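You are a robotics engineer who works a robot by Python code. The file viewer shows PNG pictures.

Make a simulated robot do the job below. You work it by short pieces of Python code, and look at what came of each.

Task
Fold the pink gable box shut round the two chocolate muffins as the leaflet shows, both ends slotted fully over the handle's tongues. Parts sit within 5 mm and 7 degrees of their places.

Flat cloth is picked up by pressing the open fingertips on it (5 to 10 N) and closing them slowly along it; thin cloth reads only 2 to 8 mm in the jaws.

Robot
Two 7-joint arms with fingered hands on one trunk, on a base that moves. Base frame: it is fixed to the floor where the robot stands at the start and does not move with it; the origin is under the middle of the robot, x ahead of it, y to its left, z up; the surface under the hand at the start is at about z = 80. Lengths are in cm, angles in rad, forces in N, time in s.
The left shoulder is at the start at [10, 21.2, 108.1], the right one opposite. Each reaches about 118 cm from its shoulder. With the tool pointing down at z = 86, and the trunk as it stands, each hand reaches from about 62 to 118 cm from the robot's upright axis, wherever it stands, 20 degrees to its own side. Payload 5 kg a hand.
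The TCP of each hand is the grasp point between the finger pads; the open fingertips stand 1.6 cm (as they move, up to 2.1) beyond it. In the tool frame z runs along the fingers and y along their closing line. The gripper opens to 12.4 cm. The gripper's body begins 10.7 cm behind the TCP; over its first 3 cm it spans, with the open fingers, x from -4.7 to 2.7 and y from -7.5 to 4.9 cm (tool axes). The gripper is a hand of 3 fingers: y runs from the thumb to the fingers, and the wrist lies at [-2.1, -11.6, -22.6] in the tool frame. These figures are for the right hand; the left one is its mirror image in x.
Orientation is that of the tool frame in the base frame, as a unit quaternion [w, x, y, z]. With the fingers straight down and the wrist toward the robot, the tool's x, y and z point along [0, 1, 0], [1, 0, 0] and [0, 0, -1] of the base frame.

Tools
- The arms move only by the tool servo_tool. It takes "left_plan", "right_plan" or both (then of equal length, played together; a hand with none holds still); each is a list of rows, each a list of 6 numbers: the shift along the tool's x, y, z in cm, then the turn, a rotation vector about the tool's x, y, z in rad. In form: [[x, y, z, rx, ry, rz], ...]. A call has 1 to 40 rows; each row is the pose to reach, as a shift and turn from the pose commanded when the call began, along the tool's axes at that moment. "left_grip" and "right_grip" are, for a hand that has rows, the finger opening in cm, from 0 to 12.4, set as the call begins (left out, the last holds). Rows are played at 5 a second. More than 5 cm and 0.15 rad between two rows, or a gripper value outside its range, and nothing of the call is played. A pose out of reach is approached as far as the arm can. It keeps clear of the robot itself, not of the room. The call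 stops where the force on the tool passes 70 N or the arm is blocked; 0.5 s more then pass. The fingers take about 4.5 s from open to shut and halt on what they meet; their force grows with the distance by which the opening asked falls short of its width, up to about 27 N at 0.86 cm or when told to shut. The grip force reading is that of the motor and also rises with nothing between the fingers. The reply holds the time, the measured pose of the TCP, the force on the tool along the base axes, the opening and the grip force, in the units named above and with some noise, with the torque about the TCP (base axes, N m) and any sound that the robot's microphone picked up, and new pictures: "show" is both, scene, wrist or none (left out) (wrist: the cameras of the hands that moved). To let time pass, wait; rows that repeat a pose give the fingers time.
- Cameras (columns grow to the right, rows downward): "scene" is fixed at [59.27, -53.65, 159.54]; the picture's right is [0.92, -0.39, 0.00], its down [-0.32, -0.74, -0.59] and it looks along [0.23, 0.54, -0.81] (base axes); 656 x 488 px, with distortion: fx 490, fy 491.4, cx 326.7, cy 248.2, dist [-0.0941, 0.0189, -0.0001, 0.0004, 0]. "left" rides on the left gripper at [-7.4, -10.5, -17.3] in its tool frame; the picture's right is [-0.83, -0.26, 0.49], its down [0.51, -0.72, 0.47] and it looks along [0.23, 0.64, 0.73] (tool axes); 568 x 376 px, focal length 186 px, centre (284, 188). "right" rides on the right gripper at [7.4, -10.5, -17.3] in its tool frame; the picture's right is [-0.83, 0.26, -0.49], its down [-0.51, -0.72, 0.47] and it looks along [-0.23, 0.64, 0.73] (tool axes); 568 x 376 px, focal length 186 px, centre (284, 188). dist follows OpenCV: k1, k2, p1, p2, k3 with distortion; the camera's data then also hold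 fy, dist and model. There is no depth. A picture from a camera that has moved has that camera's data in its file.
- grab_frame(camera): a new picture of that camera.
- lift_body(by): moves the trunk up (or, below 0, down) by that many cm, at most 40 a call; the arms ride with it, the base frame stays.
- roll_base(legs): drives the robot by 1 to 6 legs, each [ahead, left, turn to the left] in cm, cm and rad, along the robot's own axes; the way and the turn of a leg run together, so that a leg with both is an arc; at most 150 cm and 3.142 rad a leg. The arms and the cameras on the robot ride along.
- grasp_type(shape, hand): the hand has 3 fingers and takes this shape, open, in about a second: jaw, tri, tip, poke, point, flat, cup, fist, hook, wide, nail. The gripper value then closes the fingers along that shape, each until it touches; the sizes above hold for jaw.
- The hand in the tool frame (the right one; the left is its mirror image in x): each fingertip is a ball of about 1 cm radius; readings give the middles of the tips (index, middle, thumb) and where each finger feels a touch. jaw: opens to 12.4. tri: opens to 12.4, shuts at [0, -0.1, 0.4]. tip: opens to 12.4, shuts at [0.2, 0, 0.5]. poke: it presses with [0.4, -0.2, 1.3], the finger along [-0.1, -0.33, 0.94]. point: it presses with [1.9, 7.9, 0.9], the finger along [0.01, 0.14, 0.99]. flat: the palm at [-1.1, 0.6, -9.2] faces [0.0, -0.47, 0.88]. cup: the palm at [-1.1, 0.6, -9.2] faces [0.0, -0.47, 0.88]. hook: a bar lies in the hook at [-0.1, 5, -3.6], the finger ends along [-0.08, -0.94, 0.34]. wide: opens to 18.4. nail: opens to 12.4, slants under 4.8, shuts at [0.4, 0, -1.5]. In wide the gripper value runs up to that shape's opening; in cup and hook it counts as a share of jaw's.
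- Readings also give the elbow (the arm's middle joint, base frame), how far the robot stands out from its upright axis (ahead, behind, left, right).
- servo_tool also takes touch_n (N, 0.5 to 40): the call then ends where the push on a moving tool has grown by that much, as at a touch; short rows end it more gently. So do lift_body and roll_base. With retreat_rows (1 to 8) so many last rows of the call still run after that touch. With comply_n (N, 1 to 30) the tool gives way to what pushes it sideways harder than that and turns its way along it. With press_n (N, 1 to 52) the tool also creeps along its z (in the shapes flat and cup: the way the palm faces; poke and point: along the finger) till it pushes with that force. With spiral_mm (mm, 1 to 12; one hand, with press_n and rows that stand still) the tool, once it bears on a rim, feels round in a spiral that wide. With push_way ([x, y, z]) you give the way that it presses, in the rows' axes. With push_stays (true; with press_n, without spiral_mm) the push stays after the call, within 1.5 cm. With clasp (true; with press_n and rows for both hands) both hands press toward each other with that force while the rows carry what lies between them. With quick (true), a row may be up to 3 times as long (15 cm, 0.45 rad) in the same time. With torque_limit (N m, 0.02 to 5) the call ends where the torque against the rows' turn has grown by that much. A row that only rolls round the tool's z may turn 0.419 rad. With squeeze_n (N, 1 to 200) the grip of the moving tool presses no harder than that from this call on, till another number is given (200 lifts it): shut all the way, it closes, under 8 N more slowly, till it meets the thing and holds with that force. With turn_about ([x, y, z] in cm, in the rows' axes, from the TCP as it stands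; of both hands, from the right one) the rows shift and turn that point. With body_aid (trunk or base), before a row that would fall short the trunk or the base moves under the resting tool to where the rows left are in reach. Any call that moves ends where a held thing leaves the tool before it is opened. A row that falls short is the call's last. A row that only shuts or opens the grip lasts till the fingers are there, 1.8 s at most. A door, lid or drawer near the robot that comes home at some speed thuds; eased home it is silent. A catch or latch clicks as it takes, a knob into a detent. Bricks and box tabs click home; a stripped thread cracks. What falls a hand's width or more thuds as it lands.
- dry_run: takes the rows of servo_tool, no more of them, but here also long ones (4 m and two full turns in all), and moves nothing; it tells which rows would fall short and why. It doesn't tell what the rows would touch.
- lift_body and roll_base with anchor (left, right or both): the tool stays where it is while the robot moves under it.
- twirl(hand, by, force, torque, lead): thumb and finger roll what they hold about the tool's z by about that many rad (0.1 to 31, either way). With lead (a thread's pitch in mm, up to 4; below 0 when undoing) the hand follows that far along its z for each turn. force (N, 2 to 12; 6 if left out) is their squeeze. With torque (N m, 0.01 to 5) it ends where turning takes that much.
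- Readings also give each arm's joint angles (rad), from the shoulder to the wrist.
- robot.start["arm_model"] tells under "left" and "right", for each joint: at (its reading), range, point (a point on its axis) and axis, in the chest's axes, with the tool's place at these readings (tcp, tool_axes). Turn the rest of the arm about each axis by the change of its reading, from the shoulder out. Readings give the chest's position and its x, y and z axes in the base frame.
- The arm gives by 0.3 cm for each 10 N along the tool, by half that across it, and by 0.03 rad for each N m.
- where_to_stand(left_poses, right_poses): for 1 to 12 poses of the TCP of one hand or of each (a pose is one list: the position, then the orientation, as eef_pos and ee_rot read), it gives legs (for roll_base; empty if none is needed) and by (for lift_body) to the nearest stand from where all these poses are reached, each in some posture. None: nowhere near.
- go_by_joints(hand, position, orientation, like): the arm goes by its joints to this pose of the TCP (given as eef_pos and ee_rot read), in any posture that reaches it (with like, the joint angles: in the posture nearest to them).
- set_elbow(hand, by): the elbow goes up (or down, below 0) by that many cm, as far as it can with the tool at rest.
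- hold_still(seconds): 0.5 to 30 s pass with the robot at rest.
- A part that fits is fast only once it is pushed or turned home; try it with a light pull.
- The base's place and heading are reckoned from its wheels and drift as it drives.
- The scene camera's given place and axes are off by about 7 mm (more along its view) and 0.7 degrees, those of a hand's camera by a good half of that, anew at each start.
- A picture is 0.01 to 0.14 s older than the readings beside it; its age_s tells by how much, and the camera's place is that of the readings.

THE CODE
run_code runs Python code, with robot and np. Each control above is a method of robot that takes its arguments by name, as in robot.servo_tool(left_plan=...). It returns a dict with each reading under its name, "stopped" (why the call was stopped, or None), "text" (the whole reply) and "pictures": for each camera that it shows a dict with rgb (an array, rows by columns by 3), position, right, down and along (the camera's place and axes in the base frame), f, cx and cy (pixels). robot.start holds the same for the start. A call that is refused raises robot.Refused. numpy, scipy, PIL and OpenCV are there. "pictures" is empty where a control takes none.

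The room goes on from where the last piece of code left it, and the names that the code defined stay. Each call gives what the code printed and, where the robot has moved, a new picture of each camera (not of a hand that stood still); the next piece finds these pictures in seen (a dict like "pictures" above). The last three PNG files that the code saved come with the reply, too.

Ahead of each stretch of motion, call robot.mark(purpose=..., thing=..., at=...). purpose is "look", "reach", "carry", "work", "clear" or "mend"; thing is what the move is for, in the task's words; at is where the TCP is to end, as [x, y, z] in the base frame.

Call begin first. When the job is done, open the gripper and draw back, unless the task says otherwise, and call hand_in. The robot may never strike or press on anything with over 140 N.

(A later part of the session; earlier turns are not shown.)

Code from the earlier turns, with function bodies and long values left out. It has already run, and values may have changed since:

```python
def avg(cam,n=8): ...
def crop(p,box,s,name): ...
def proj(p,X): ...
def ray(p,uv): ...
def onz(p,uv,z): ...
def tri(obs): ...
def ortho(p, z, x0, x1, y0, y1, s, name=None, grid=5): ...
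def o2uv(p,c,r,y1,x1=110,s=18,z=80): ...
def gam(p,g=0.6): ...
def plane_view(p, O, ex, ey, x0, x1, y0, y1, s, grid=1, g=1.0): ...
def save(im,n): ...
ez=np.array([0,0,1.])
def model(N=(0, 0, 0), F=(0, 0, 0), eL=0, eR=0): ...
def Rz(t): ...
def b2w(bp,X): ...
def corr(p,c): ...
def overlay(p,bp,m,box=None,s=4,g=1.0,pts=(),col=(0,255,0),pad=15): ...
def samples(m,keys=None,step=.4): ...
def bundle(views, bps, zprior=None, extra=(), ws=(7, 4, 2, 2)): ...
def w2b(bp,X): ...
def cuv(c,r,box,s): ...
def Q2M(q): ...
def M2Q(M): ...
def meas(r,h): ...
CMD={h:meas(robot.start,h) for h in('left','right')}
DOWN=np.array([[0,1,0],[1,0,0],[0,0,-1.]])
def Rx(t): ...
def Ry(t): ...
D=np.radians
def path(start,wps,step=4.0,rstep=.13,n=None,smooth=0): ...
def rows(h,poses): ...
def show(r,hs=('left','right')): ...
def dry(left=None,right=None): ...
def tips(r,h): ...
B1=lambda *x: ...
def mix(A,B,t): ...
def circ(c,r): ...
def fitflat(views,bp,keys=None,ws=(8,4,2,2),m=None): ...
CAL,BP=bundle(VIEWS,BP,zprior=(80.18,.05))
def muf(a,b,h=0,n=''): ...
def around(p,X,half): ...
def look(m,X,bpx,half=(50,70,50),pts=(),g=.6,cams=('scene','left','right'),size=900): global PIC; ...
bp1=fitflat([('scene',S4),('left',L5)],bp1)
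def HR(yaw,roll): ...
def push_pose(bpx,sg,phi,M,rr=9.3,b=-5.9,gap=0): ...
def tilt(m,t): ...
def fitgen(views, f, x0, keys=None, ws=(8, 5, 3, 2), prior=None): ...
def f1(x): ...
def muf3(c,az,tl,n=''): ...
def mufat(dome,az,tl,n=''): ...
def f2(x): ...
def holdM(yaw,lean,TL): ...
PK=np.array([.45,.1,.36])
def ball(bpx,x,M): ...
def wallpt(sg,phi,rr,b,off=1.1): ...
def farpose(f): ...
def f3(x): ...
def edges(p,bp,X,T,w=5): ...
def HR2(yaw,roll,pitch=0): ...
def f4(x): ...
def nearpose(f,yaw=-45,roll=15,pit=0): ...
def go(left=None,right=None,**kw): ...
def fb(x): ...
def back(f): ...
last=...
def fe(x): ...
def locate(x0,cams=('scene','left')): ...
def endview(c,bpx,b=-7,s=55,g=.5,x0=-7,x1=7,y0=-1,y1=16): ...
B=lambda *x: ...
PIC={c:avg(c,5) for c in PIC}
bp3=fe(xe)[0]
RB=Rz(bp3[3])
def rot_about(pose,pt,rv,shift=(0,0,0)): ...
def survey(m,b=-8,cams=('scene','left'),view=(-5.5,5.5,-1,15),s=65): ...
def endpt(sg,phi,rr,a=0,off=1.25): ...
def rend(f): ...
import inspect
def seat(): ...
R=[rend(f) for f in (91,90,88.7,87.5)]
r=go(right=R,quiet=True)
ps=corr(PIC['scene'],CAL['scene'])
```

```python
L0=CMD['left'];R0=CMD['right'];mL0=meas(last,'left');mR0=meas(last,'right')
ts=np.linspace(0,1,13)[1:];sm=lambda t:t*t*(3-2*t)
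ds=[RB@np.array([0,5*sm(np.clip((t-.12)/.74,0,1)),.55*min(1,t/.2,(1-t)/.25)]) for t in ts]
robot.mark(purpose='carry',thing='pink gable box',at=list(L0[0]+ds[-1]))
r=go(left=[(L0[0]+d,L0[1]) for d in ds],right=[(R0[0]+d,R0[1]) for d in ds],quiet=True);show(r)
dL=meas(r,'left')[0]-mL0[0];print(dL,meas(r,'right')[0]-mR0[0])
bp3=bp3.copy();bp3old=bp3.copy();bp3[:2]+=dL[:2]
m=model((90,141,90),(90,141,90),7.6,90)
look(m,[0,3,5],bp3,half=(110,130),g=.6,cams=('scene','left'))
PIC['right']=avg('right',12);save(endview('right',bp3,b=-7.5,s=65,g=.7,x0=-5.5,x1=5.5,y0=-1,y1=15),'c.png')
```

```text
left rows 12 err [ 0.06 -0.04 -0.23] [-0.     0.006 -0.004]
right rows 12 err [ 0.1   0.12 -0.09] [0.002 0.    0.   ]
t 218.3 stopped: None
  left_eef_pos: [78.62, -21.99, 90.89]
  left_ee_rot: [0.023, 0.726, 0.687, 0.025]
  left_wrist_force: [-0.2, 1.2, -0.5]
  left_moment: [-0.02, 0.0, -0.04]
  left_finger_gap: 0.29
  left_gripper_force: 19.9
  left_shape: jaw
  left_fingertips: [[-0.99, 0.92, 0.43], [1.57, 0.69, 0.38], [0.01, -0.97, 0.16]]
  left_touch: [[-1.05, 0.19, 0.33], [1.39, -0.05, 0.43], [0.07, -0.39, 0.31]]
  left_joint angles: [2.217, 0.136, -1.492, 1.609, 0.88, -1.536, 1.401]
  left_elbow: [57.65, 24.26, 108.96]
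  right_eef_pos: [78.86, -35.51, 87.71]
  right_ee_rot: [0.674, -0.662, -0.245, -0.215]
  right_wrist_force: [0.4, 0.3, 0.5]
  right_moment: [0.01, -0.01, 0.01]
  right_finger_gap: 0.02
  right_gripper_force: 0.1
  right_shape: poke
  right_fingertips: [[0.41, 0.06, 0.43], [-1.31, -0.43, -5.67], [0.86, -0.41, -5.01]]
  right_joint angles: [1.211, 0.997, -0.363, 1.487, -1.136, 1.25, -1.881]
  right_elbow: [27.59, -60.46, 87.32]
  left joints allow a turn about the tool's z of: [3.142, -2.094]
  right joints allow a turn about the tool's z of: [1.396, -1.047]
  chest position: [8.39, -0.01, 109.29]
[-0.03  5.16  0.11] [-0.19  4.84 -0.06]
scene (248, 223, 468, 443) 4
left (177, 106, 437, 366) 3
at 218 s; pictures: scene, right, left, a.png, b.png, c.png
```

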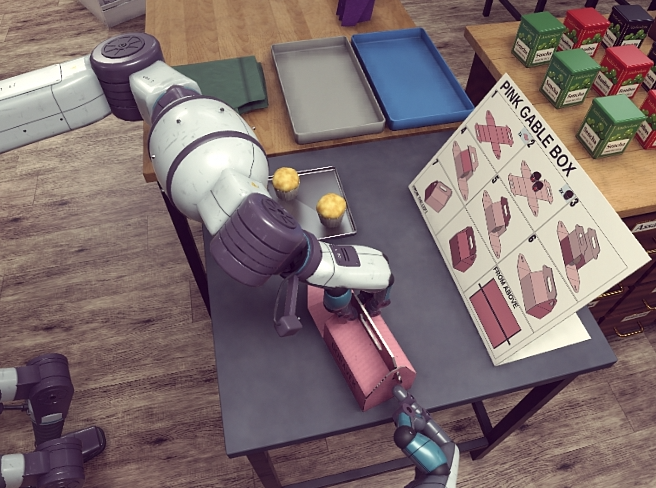

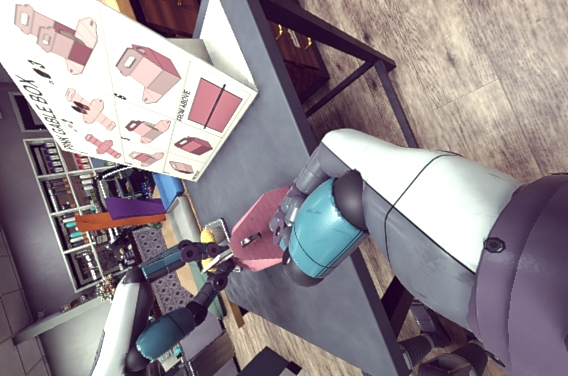

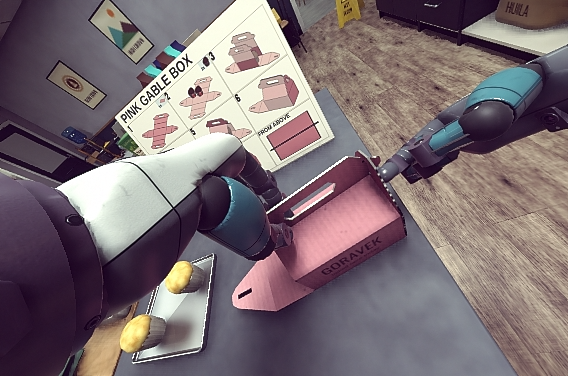

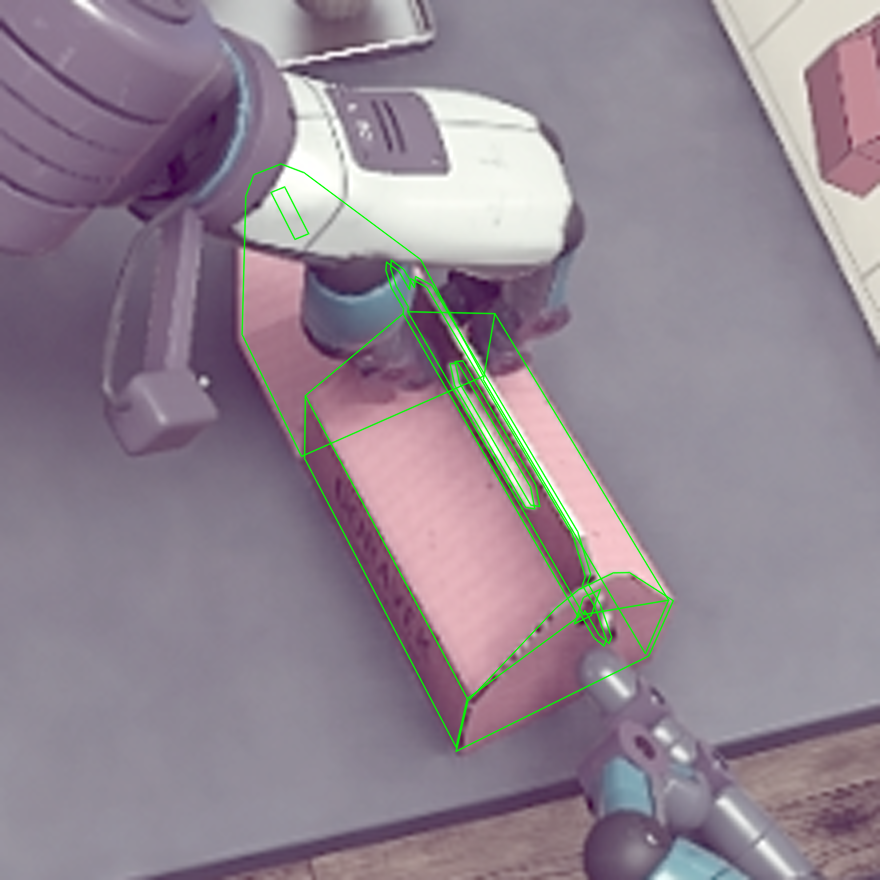

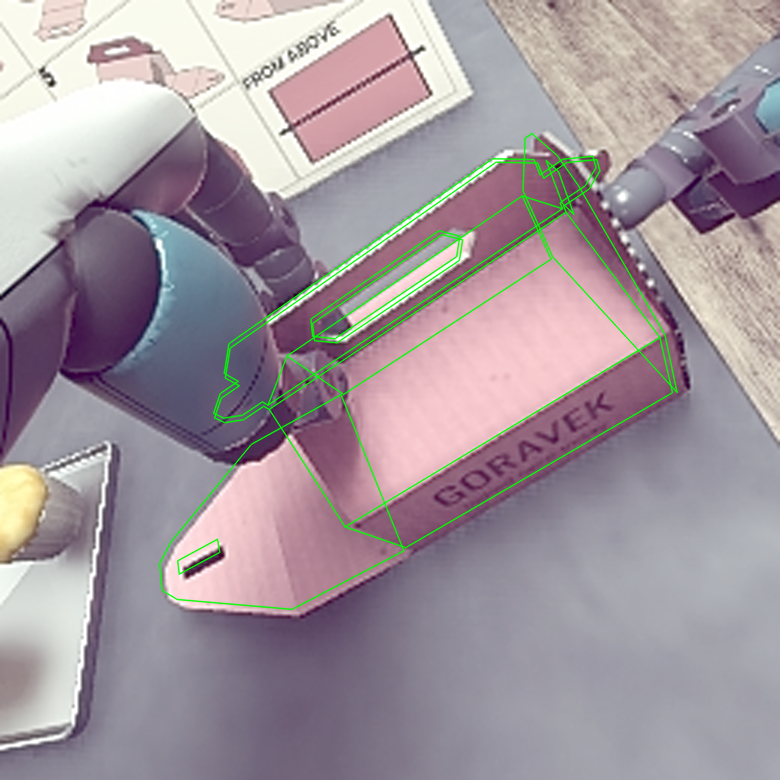

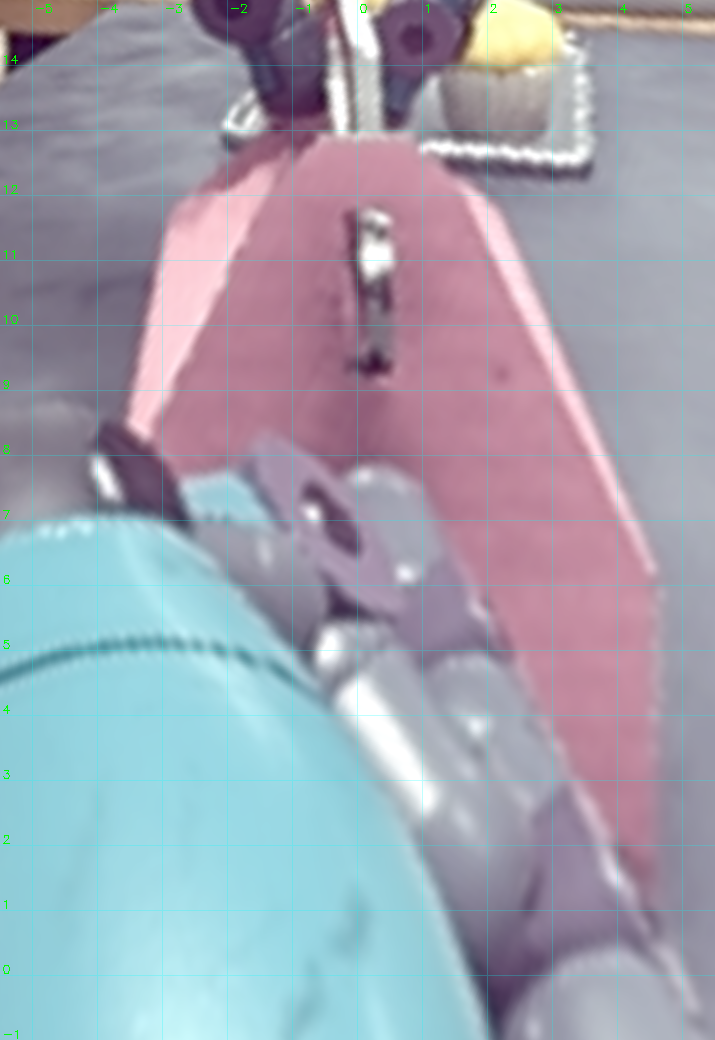

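```python
def HL2(yaw,roll,pitch=0): return RB@Rz(D(yaw))@Rx(-D(90-pitch))@DOWN@Rz(-D(roll))
PT=np.array([-1.9,7.8,0.0]);PKL=PK*np.array([-1,1,1])
def lb(x,M,P=None): return b2w(bp3,x)-M@(PT if P is None else P),M
am=robot.start['arm_model']['left'];print(am if not isinstance(am,dict) else {k:v for k,v in am.items()})
up=(CMD['left'][0]+np.array([0,3,7]),CMD['left'][1])
for nm,P,o0,o1 in(('point73',PT,(0,73,22),(0,73,8)),('point50',PT,(0,55,25),(0,55,8)),('poke',PKL,(0,40,42),(0,52,0))):
    print(nm,HL2(*o0).round(2).tolist())
    dry(left=[up,lb([0,22,8],HL2(*o0),P),lb([0,22,1],HL2(*o0),P),lb([0,18,1],HL2(*o0),P),lb([0,14,6],mix(HL2(*o0),HL2(*o1),.5),P),lb([0,8.2,8],HL2(*o1),P)])
```

```text
{'at': [1.73451, 0.52447, -0.45152, 1.88024, 0.71908, -2.0101, 0.60161], 'range': [[-1.15192, 2.96706], [-0.40143, 2.56563], [-2.56563, 2.56563], [0.03491, 2.51327], [-2.86234, 2.86234], [-2.00713, 2.00713], [-3.00197, 3.00197]], 'point': [[2.0, 12.79, 0.0], [2.0, 21.17, 0.0], [14.26, 28.36, 2.03], [43.1, 43.77, 10.07], [43.35, 37.83, 23.38], [37.51, 22.45, 48.5], [42.78, 22.45, 46.93]], 'axis': [[0.0, -1.0, 0.0], [-0.163, 0.0, 0.9866], [-0.854, -0.5007, -0.1411], [0.5157, -0.7789, -0.357], [0.1945, 0.5122, -0.8365], [-0.1615, -0.8245, -0.5424], [-0.9584, 0.0, 0.2855]], 'slides': [False, False, False, False, False, False, False], 'tcp': [60.21, 20.32, 37.23], 'tool_axes': [[0.0, 1.0, 0.0], [0.8048, 0.0, 0.5936], [0.5936, 0.0, -0.8048]]}
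point73 [[-0.96, 0.28, 0.04], [0.07, 0.37, -0.93], [-0.27, -0.89, -0.37]]
every row is in reach
left fingertips at the last pose, as now bent (base frame): [[75.7, -19.7, 94.0], [73.3, -19.7, 93.5], [74.3, -19.7, 95.5]]
point50 [[-0.83, 0.56, 0.04], [0.2, 0.37, -0.91], [-0.52, -0.74, -0.42]]
every row is in reach
left fingertips at the last pose, as now bent (base frame): [[73.9, -19.6, 92.8], [71.7, -19.5, 91.5], [72.1, -19.6, 93.8]]
poke [[-0.67, 0.75, 0.03], [0.48, 0.46, -0.74], [-0.57, -0.48, -0.67]]
every row is in reach
left fingertips at the last pose, as now bent (base frame): [[79.4, -18.3, 87.4], [77.3, -18.3, 86.0], [77.6, -18.1, 88.4]]
at 218 s; pictures: scene
```

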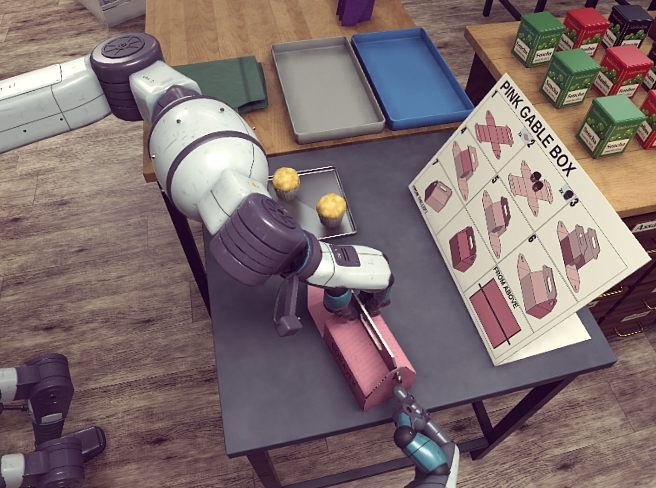

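```python
robot.mark(purpose='clear',thing='handle of the gable box',at=list(CMD['left'][0]))
R1=(CMD['right'][0]+RB@np.array([0,.4,.1]),CMD['right'][1])
r=go(left=[CMD['left']]*5,right=path(CMD['right'],[R1],n=2),left_grip=3.0,quiet=True);show(r)
look(m,[0,3,5],bp3,half=(110,130),g=.6,cams=('scene','left'))
PIC['right']=avg('right',12);save(endview('right',bp3,b=-7.5,s=100,g=.7,x0=-4,x1=4,y0=7,y1=17),'c.png')
```

```text
left rows 5 err [ 0.03 -0.06 -0.22] [-0.     0.006 -0.003]
right rows 5 err [ 0.02  0.03 -0.18] [ 0.002  0.001 -0.003]
t 219.8 stopped: None
  left_eef_pos: [78.59, -22.01, 90.9]
  left_ee_rot: [0.023, 0.725, 0.687, 0.025]
  left_wrist_force: [0.2, -0.7, 0.2]
  left_mean force: [-0.02, -0.1, 0.0]
  left_moment: [0.01, 0.01, 0.0]
  left_finger_gap: 2.8
  left_gripper_force: 0.1
  left_shape: jaw
  left_fingertips: [[-0.93, 2.53, 0.48], [1.61, 2.43, 0.55], [0.01, -2.66, 0.45]]
  left_joint angles: [2.217, 0.136, -1.492, 1.609, 0.88, -1.536, 1.401]
  left_elbow: [57.65, 24.26, 108.96]
  right_eef_pos: [78.77, -35.2, 87.72]
  right_ee_rot: [0.674, -0.663, -0.244, -0.216]
  right_wrist_force: [0.1, 0.9, -0.3]
  right_mean force: [0.04, 0.26, -0.23]
  right_moment: [0.0, -0.02, -0.01]
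  right_finger_gap: 0.02
  right_gripper_force: 0.0
  right_shape: poke
  right_fingertips: [[0.41, 0.06, 0.43], [-1.31, -0.43, -5.67], [0.86, -0.41, -5.01]]
  right_joint angles: [1.213, 0.997, -0.363, 1.492, -1.138, 1.246, -1.876]
  right_elbow: [27.59, -60.46, 87.32]
  left joints allow a turn about the tool's z of: [3.142, -2.094]
  right joints allow a turn about the tool's z of: [1.396, -1.047]
  chest position: [8.38, -0.01, 109.3]
scene (248, 223, 468, 443) 4
left (177, 106, 437, 366) 3
at 220 s; pictures: scene, left, a.png, b.png, c.png
```

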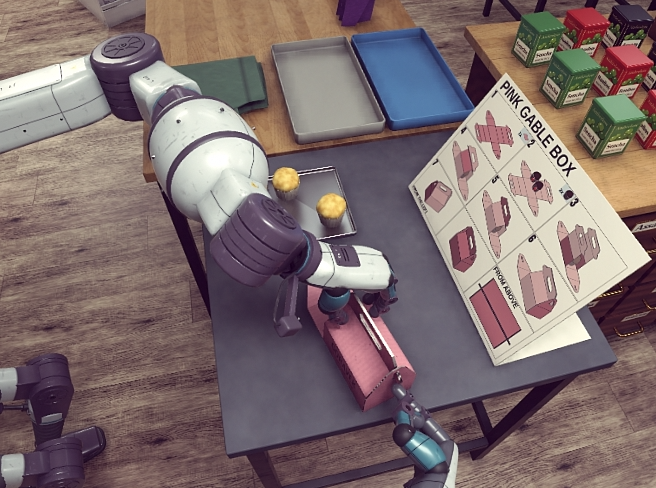

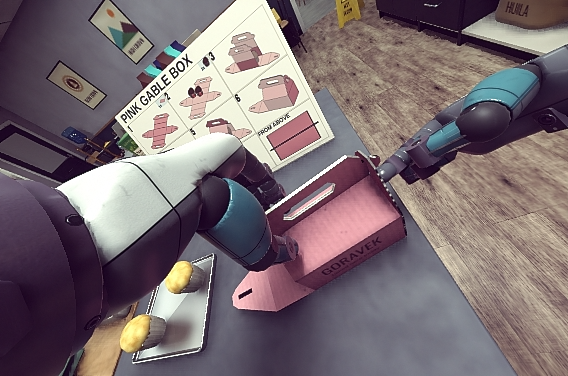

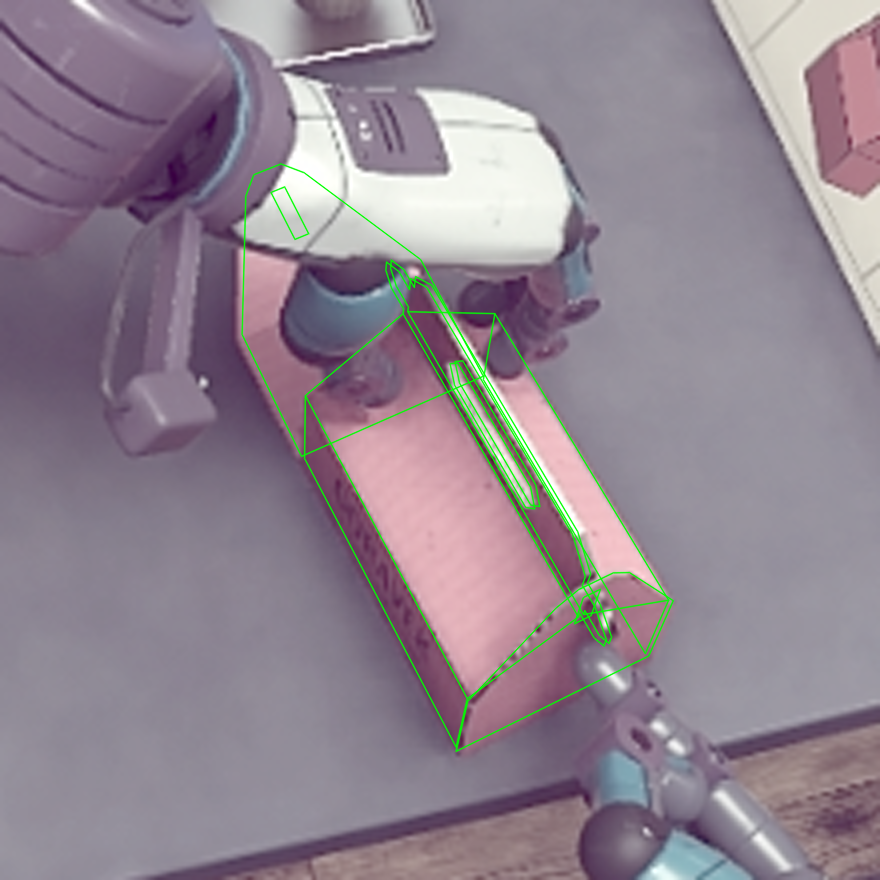

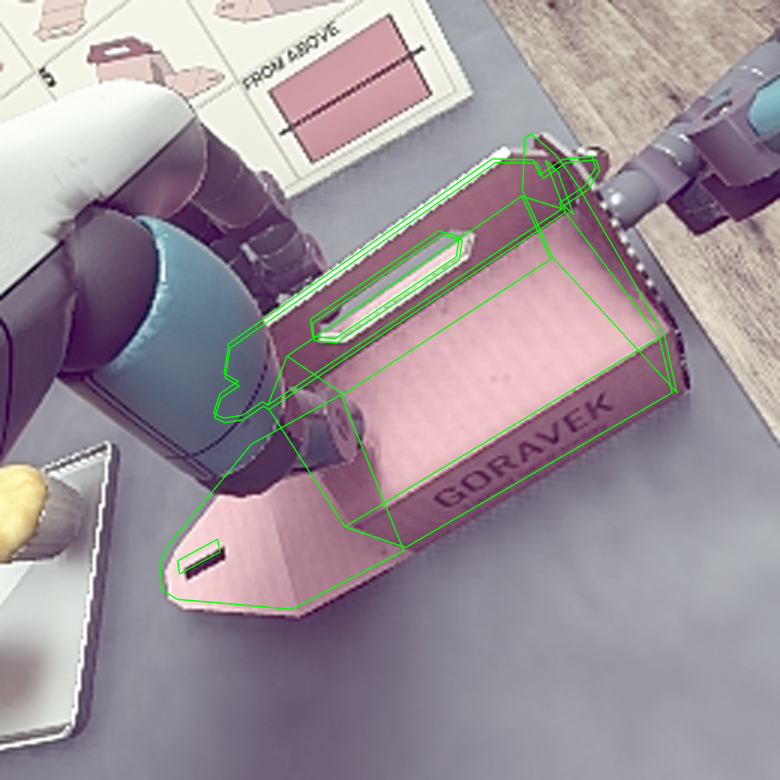

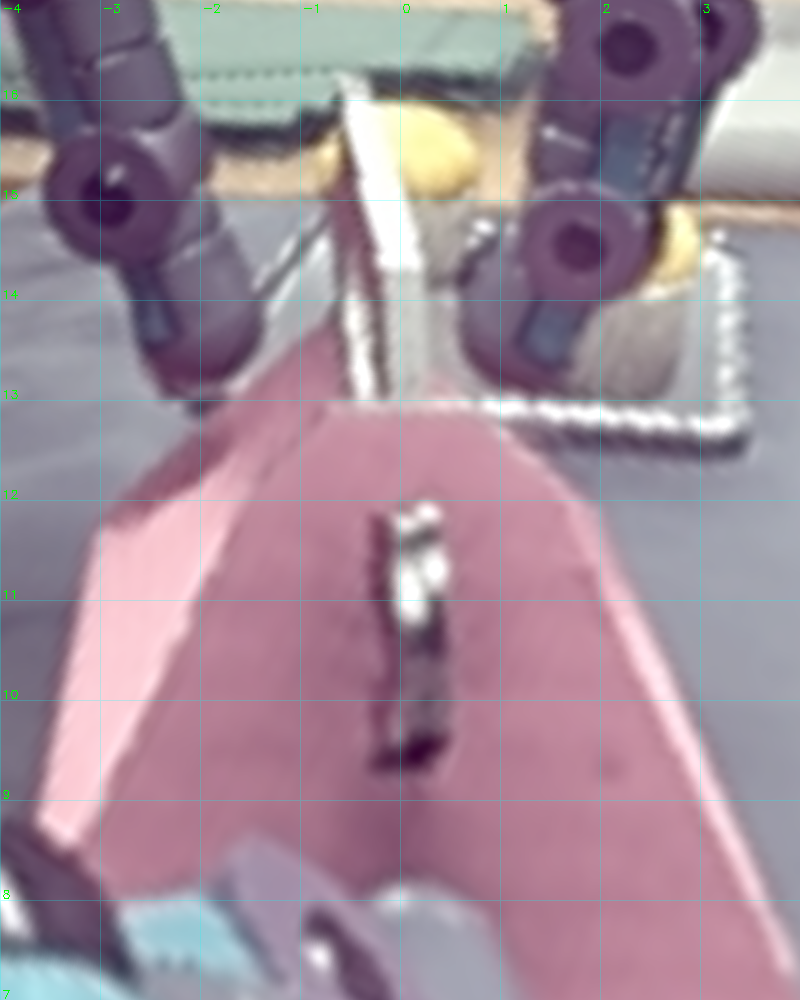

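```python
MS=HL2(0,73,22)
tgt=lb([0,23,4.5],MS)
robot.mark(purpose='reach',thing='left end of the gable box',at=list(lb([0,19,1],MS)[0]))
p0,M0=CMD['left']
w=[(p0+RB@np.array([0,2.5,2.5]),M0,2.0),(p0+RB@np.array([0,7,5]),M0,3.0),(tgt[0]+RB@np.array([1,-3,2]),mix(M0,MS,.75)),tgt]
P=path(CMD['left'],w,step=3.5,rstep=.14,smooth=1)
r=go(left=P,quiet=True)
if not r['stopped']:
    r=robot.grasp_type(shape='point',hand='left');last=r
show(r)
print(w2b(bp3,tips(r,'left')))
look(m,[0,9,5],bp3,half=(110,130),g=.6,cams=('scene','left'),pts=[(t,.9) for t in tips(r,'left')])
PIC['right']=avg('right',12);save(endview('right',bp3,b=-7.5,s=100,g=.7,x0=-4,x1=4,y0=7,y1=17),'c.png')
```

```text
left rows 17 err [ 0.03 -0.18 -0.16] [ 0.003  0.004 -0.001]
t 225.2 stopped: None
  left_eef_pos: [73.99, -6.38, 90.83]
  left_ee_rot: [0.092, 0.103, 0.823, -0.552]
  left_wrist_force: [-0.6, -0.2, -0.2]
  left_moment: [0.02, 0.01, -0.02]
  left_finger_gap: 0.0
  left_gripper_force: 0.0
  left_shape: point
  left_fingertips: [[-1.9, 8.27, -0.3], [1.38, -0.92, -6.27], [-2.51, 4.01, -3.37]]
  left_joint angles: [1.744, 0.604, -0.967, 1.911, 1.346, -1.407, 2.566]
  left_elbow: [47.81, 46.03, 91.86]
  right_eef_pos: [78.73, -35.19, 87.71]
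  right_ee_rot: [0.674, -0.663, -0.244, -0.216]
  right_wrist_force: [-0.7, 0.1, 0.6]
  right_moment: [0.01, 0.01, -0.05]
  right_finger_gap: 0.02
  right_gripper_force: 0.1
  right_shape: poke
  right_fingertips: [[0.41, 0.06, 0.43], [-1.31, -0.43, -5.67], [0.86, -0.41, -5.01]]
  right_joint angles: [1.211, 0.997, -0.363, 1.492, -1.138, 1.244, -1.878]
  right_elbow: [27.49, -60.26, 87.57]
  chest position: [8.33, -0.02, 109.38]
[[ 0.13462285 23.24575377  4.0070042 ]
 [-5.65829703 25.87945409 13.60129092]
 [-0.49561738 24.51003306  9.136306  ]]
scene (232, 194, 452, 414) 4
left (202, 97, 462, 357) 3
at 225 s; pictures: scene, left, a.png, b.png, c.png
```

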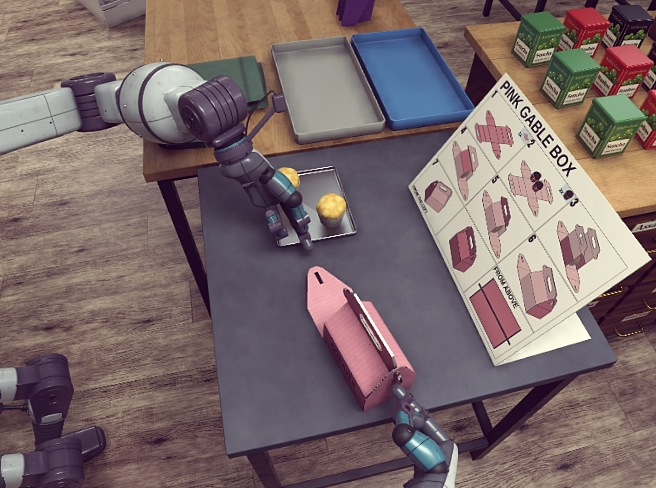

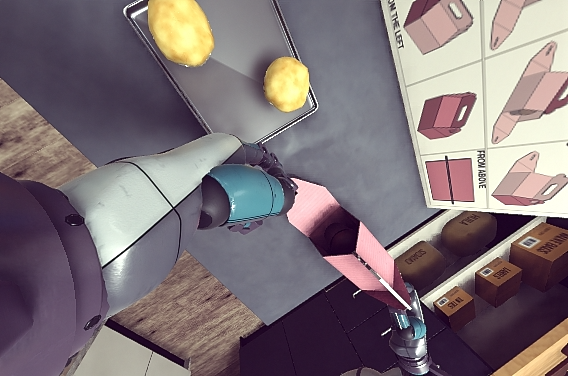

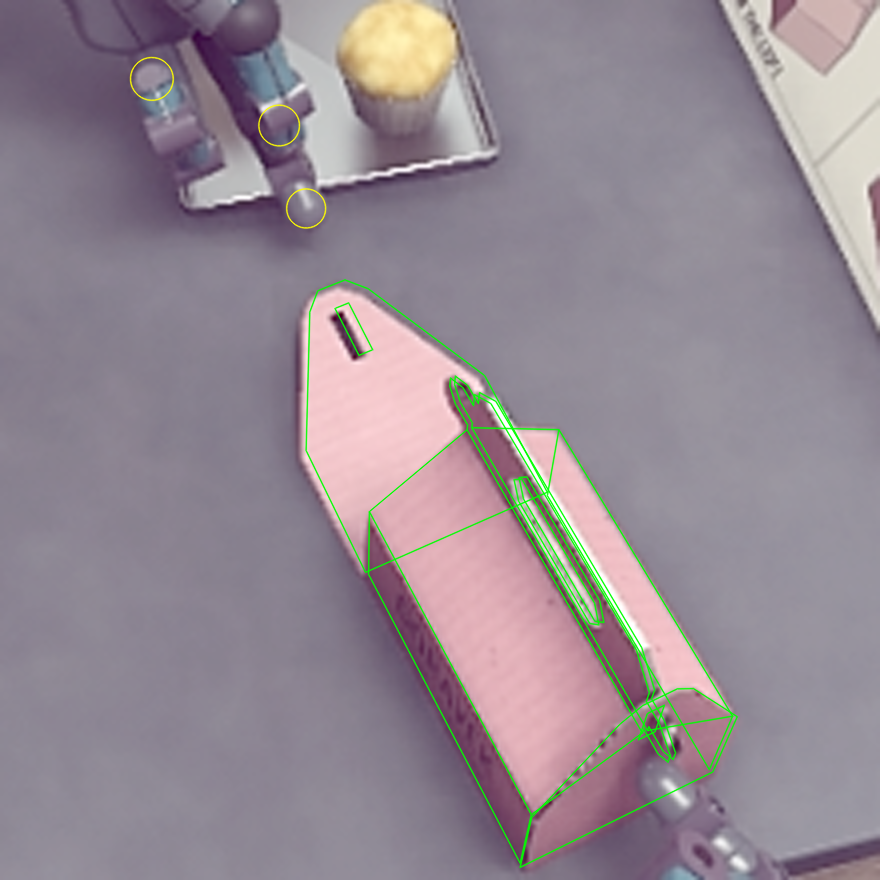

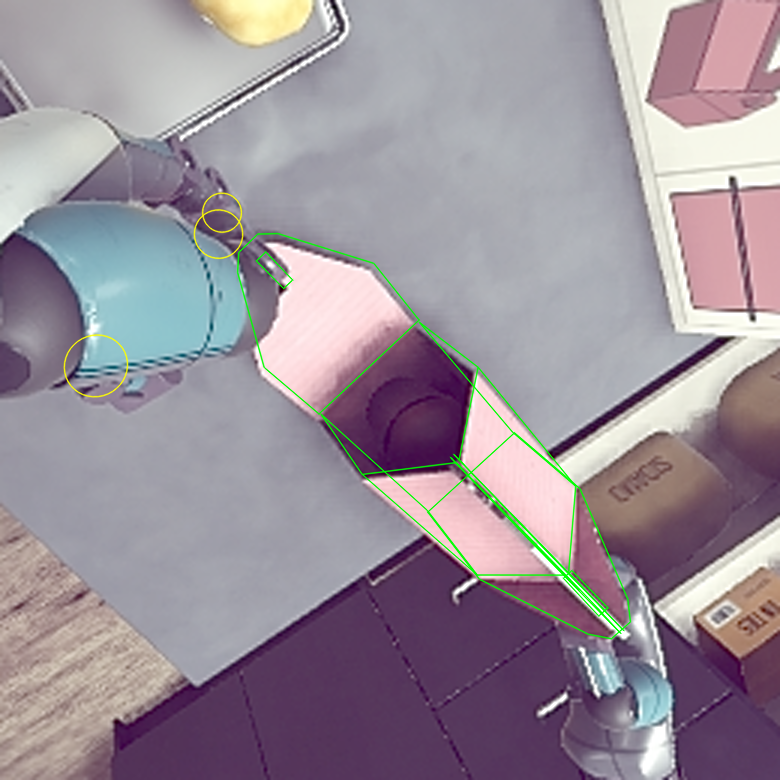

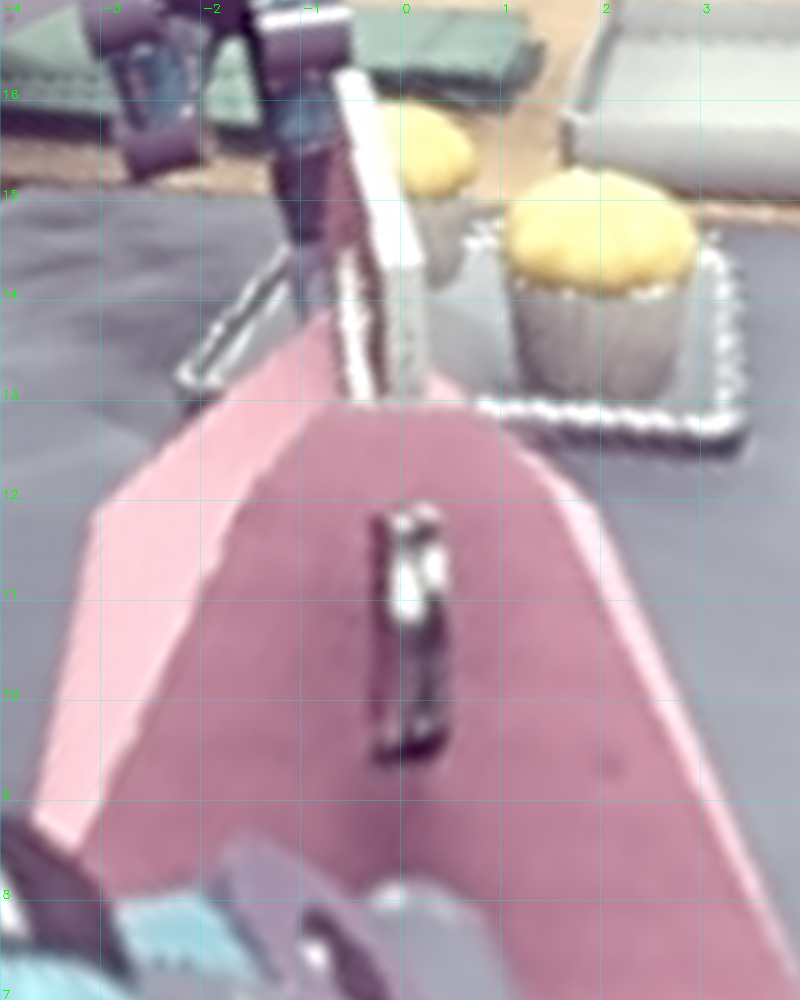

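```python
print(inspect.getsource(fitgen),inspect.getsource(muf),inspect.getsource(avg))
PIC['left']=avg('left',30);PIC['scene']=avg('scene',8)
def fc(x): return np.array([x[0],x[1],bp1[2],D(x[2]),bp1[4]]),model((90,141,90),(90,141,90),eL=x[3],eR=x[4])
x0=[bp3[0],bp3[1],2.6,7.6,90]
for cams in(('scene',),('left',),('scene','left')):
    print(cams,fitgen([(c,PIC[c]) for c in cams],fc,x0,keys=['Lend','Rend','Ncrease0','Fcrease1','Rcrease'],prior=[1,1,3,5,3],ws=(4,3,2)))
pl=corr(PIC['left'],CAL['left']);bx=around(pl,b2w(bp3,[0,5,4]),36)
save(overlay(pl,bp3,{},bx,12,.4,()),'a.png')
mm=muf(0,3.3,0,'m') ; print(type(mm))
save(overlay(pl,bp3,{**mm,**{k:v for k,v in m.items() if 'sidel' in k or k=='Lcrease'}},bx,12,.4,()),'b.png')
save(endview('left',bp3,b=8.3,s=100,g=.7,x0=-4,x1=4,y0=7,y1=17),'c.png');print(w2b(bp3,pl['position']))
```

```text
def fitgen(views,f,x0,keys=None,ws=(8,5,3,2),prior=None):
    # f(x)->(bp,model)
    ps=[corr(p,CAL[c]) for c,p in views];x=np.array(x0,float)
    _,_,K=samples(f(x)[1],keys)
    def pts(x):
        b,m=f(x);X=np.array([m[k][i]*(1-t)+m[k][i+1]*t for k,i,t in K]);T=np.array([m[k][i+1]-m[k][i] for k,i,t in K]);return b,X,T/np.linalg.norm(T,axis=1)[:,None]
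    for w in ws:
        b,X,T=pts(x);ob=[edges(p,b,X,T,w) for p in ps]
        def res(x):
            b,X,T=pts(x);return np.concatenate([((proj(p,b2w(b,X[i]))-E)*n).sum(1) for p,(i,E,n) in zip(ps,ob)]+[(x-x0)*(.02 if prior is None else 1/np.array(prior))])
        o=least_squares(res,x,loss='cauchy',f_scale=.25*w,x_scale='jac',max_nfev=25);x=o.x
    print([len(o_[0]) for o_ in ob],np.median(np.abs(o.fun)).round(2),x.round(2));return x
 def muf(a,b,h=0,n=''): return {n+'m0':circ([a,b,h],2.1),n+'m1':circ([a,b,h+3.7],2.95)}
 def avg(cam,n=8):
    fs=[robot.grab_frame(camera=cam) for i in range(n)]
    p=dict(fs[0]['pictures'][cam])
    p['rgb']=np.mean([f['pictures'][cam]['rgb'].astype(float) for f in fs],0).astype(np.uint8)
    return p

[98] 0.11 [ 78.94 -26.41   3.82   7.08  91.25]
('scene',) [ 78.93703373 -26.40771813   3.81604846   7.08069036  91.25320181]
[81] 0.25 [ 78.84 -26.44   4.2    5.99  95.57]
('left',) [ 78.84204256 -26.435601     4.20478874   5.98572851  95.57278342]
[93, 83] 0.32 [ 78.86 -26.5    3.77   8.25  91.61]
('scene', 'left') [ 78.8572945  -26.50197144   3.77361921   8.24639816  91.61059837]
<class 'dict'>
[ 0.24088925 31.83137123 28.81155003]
at 225 s; pictures: a.png, b.png, c.png
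```

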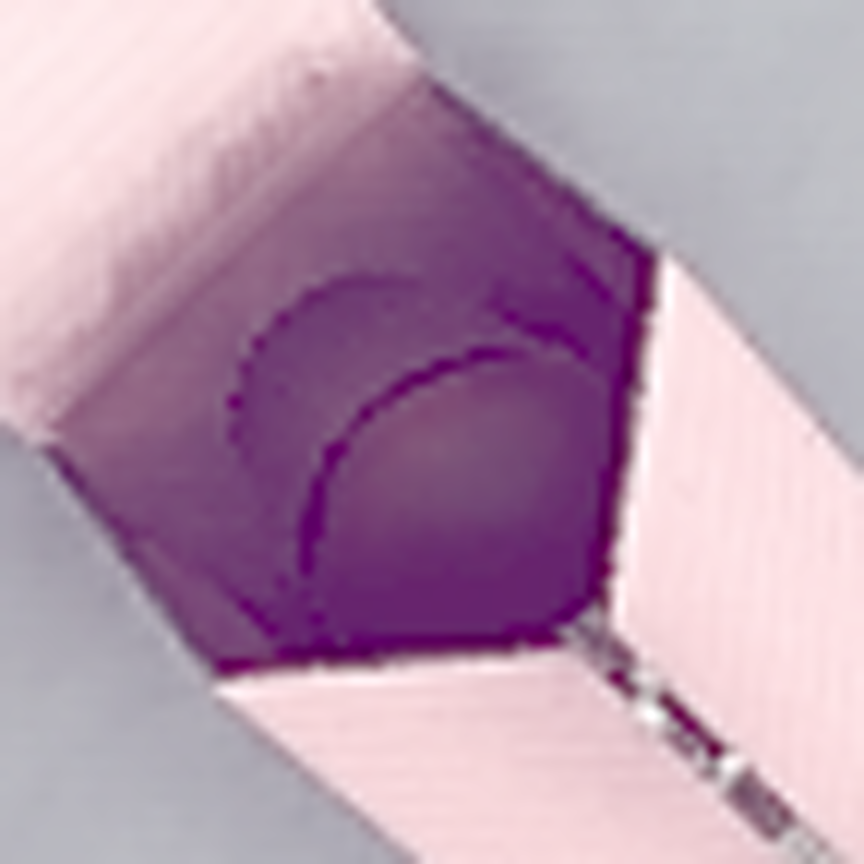

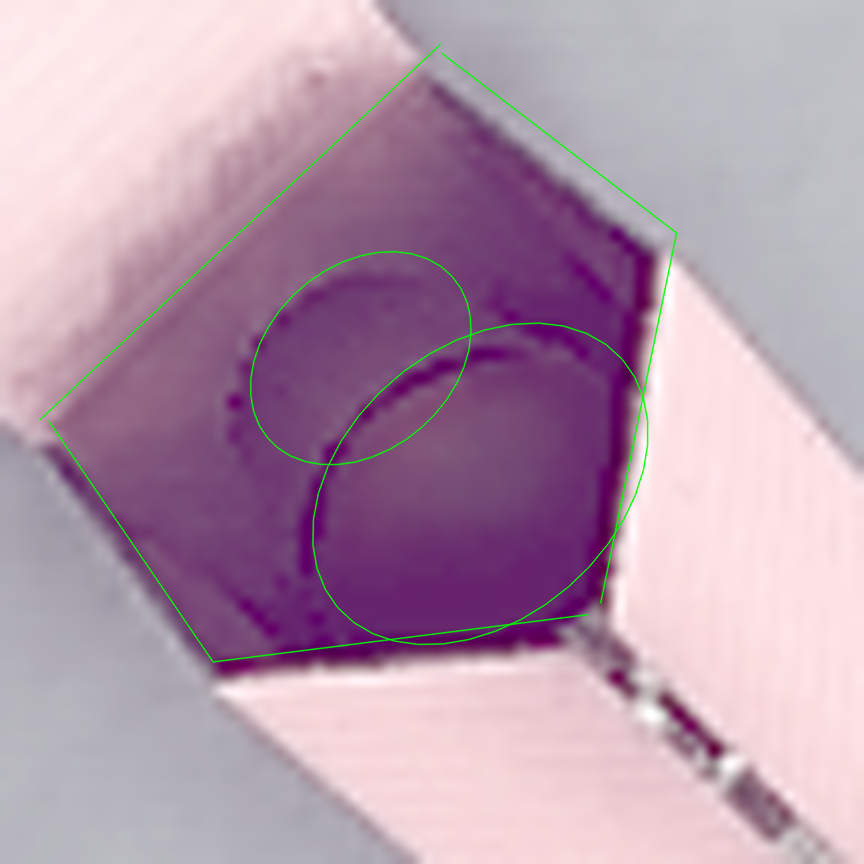

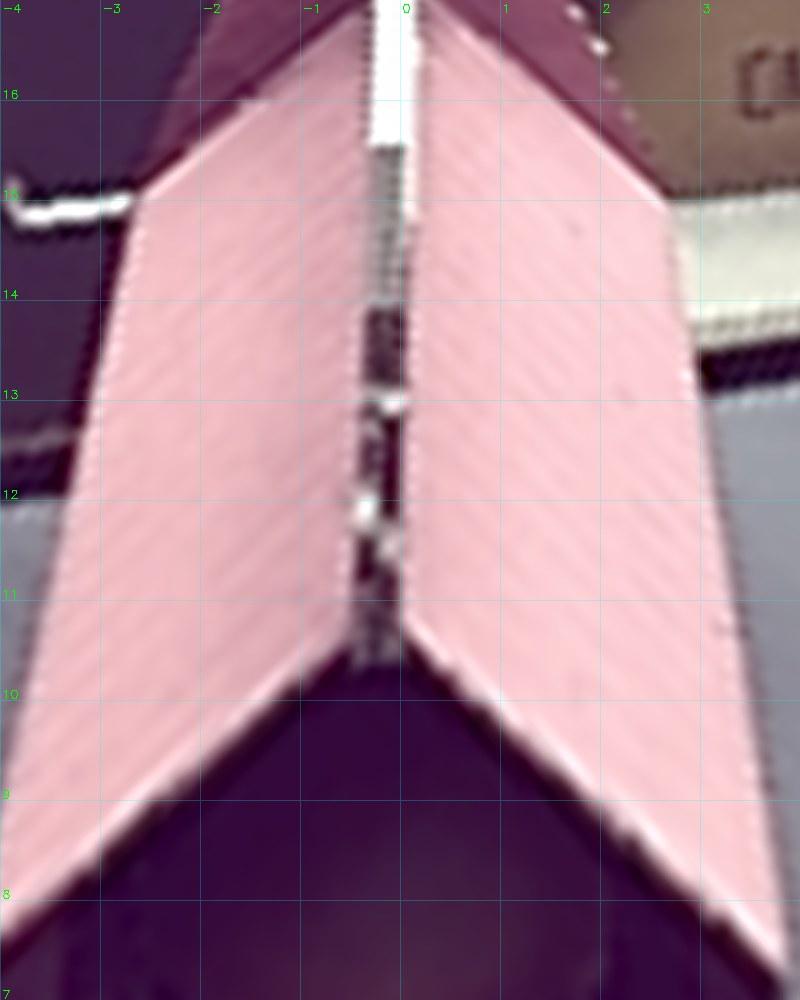

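```python
bp3=np.array([78.9,-26.43,bp3[2],D(3.85),bp3[4]]);RB=Rz(bp3[3])
PT=np.array([-1.9,8.27,-.3]);MS=HL2(0,80,15)
P=path(CMD['left'],[lb([0,22.0,1.9],MS)+(.8,),lb([0,21.6,1.2],MS)+(.3,)],rstep=.05)
dry(left=P+[lb([0,14,6],HL2(0,76,10)),lb([0,8.2,8],HL2(0,73,4))])
r=go(left=P,touch_n=3,quiet=True);show(r,['left'])
print(tips(r,'left')[0],w2b(bp3,tips(r,'left'))[0])
m=model((90,141,90),(90,141,90),7.3,90)
look(m,[0,17,2],bp3,half=(70,80),g=.6,cams=('scene','left'),pts=[(tips(r,'left')[0],.9)])
```

```text
every row is in reach
left fingertips at the last pose, as now bent (base frame): [[78.3, -18.6, 87.8], [72.2, -13.4, 96.0], [77.4, -15.8, 92.2]]
left rows 7 err [ 0.15 -0.1  -0.25] [ 0.002  0.003 -0.008]
t 227.0 stopped: None
  left_eef_pos: [74.46, -7.65, 88.53]
  left_ee_rot: [0.07, 0.045, 0.793, -0.604]
  left_wrist_force: [-0.6, 1.1, 0.1]
  left_moment: [0.06, 0.01, 0.05]
  left_finger_gap: 11.91
  left_gripper_force: 0.0
  left_shape: point
  left_fingertips: [[-1.86, 7.75, -0.01], [1.39, -0.86, -6.93], [-2.31, 3.69, -3.2]]
  left_touch: [[-1.99, 7.55, 0.79], -, -]
  left_joint angles: [1.67, 0.593, -0.944, 1.878, 1.391, -1.318, 2.615]
  left_elbow: [46.48, 45.49, 88.82]
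  left joints allow a turn about the tool's z of: [6.283, -1.396]
  chest position: [8.37, -0.0, 109.34]
[77.50143285 -5.54852703 81.46914329] [ 0.00671056 21.06290517  1.36291521]
scene (250, 209, 390, 349) 6
left (215, 110, 375, 270) 5
at 227 s; pictures: scene, left, a.png, b.png
```

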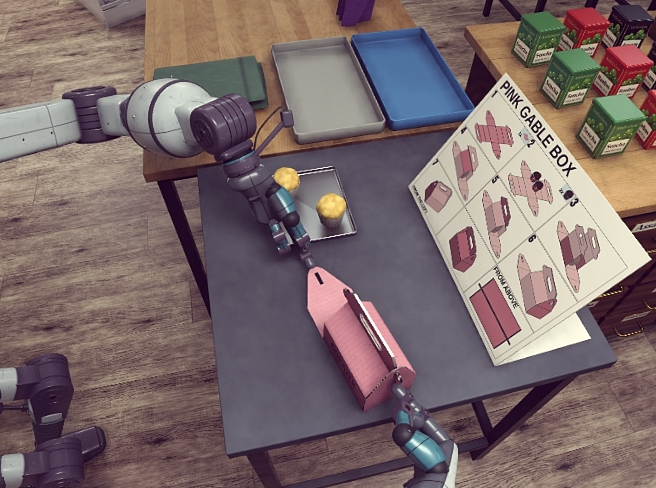

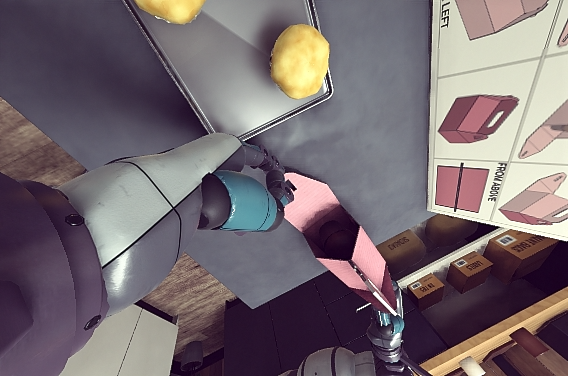

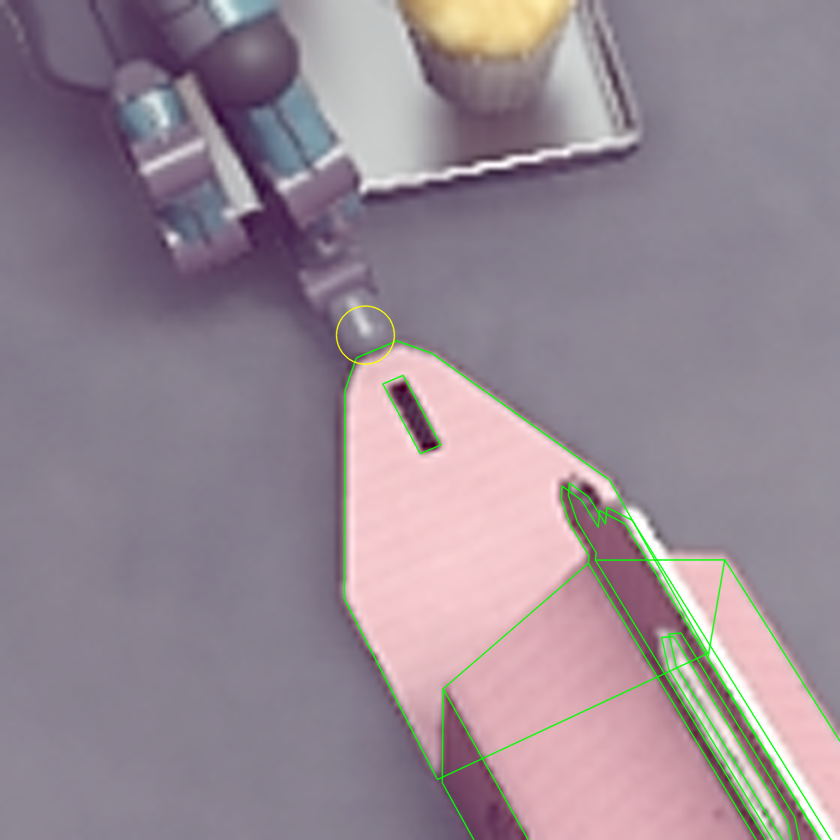

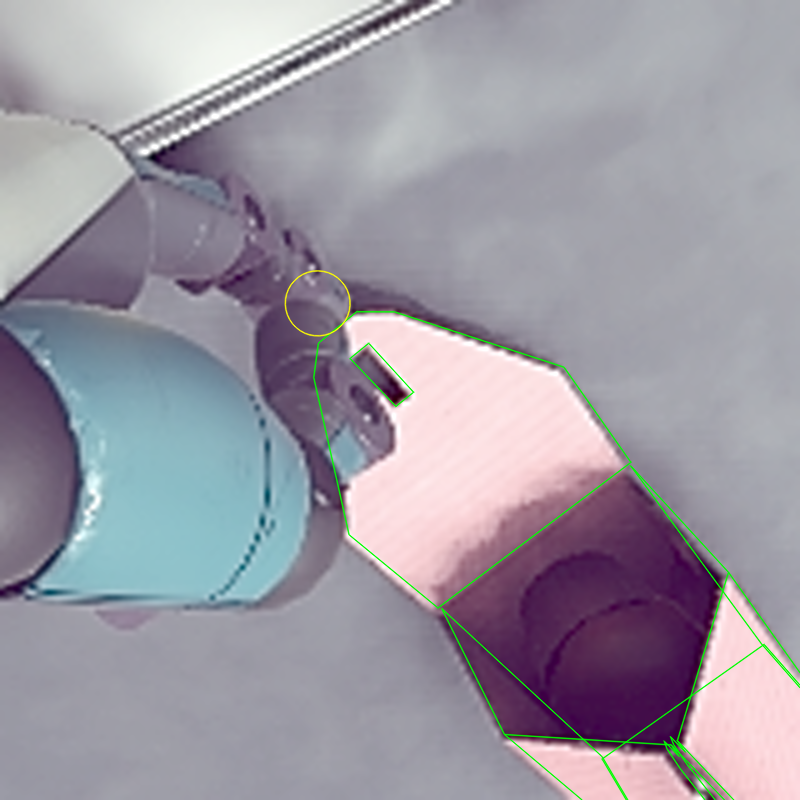

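```python
PT=np.array([-1.86,7.75,0.])
p0=CMD['left'][0]
P=[(p0+RB@np.array(d),MS) for d in([.05,.25,0],[.1,.45,-.15],[.1,.45,-.3],[.1,.4,-.45],[.1,.4,-.55])]
r=go(left=P,touch_n=3,quiet=True);show(r,['left'])
print(tips(r,'left')[0],w2b(bp3,tips(r,'left'))[0])
look(m,[0,17,2],bp3,half=(70,80),g=.6,cams=('scene','left'),pts=[(tips(r,'left')[0],.9)])
for cams in(('scene',),('left',)):
    fitgen([(c,PIC[c]) for c in cams],fc,[bp3[0],bp3[1],3.85,7,90],keys=['Lend','Rend','Ncrease0','Fcrease1','Rcrease'],prior=[1,1,3,5,3],ws=(4,3,2))
```

```text
left rows 5 err [ 0.09 -0.12 -0.17] [ 0.002  0.003 -0.008]
t 228.2 stopped: None
  left_eef_pos: [74.48, -7.26, 88.06]
  left_ee_rot: [0.07, 0.045, 0.793, -0.604]
  left_wrist_force: [0.1, 0.6, 1.5]
  left_moment: [0.08, -0.05, -0.02]
  left_finger_gap: 11.91
  left_gripper_force: 0.0
  left_shape: point
  left_fingertips: [[-1.92, 7.68, -0.05], [1.39, -0.86, -6.93], [-2.31, 3.69, -3.2]]
  left_touch: [[-1.43, 8.5, 0.7], -, -]
  left_joint angles: [1.662, 0.6, -0.941, 1.88, 1.391, -1.314, 2.604]
  left_elbow: [46.12, 45.79, 88.85]
  left joints allow a turn about the tool's z of: [6.283, -1.396]
  chest position: [8.35, -0.01, 109.35]
[77.56742862 -5.13786162 81.0860762 ] [ 0.10073242 21.47082025  0.97738351]
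scene (250, 209, 390, 349) 6
left (217, 115, 377, 275) 5
[97] 0.11 [ 78.96 -26.43   3.78   6.07  91.3 ]
[80] 0.16 [ 78.88 -26.56   3.88   3.83  96.64]
at 228 s; pictures: scene, left, a.png, b.png
```

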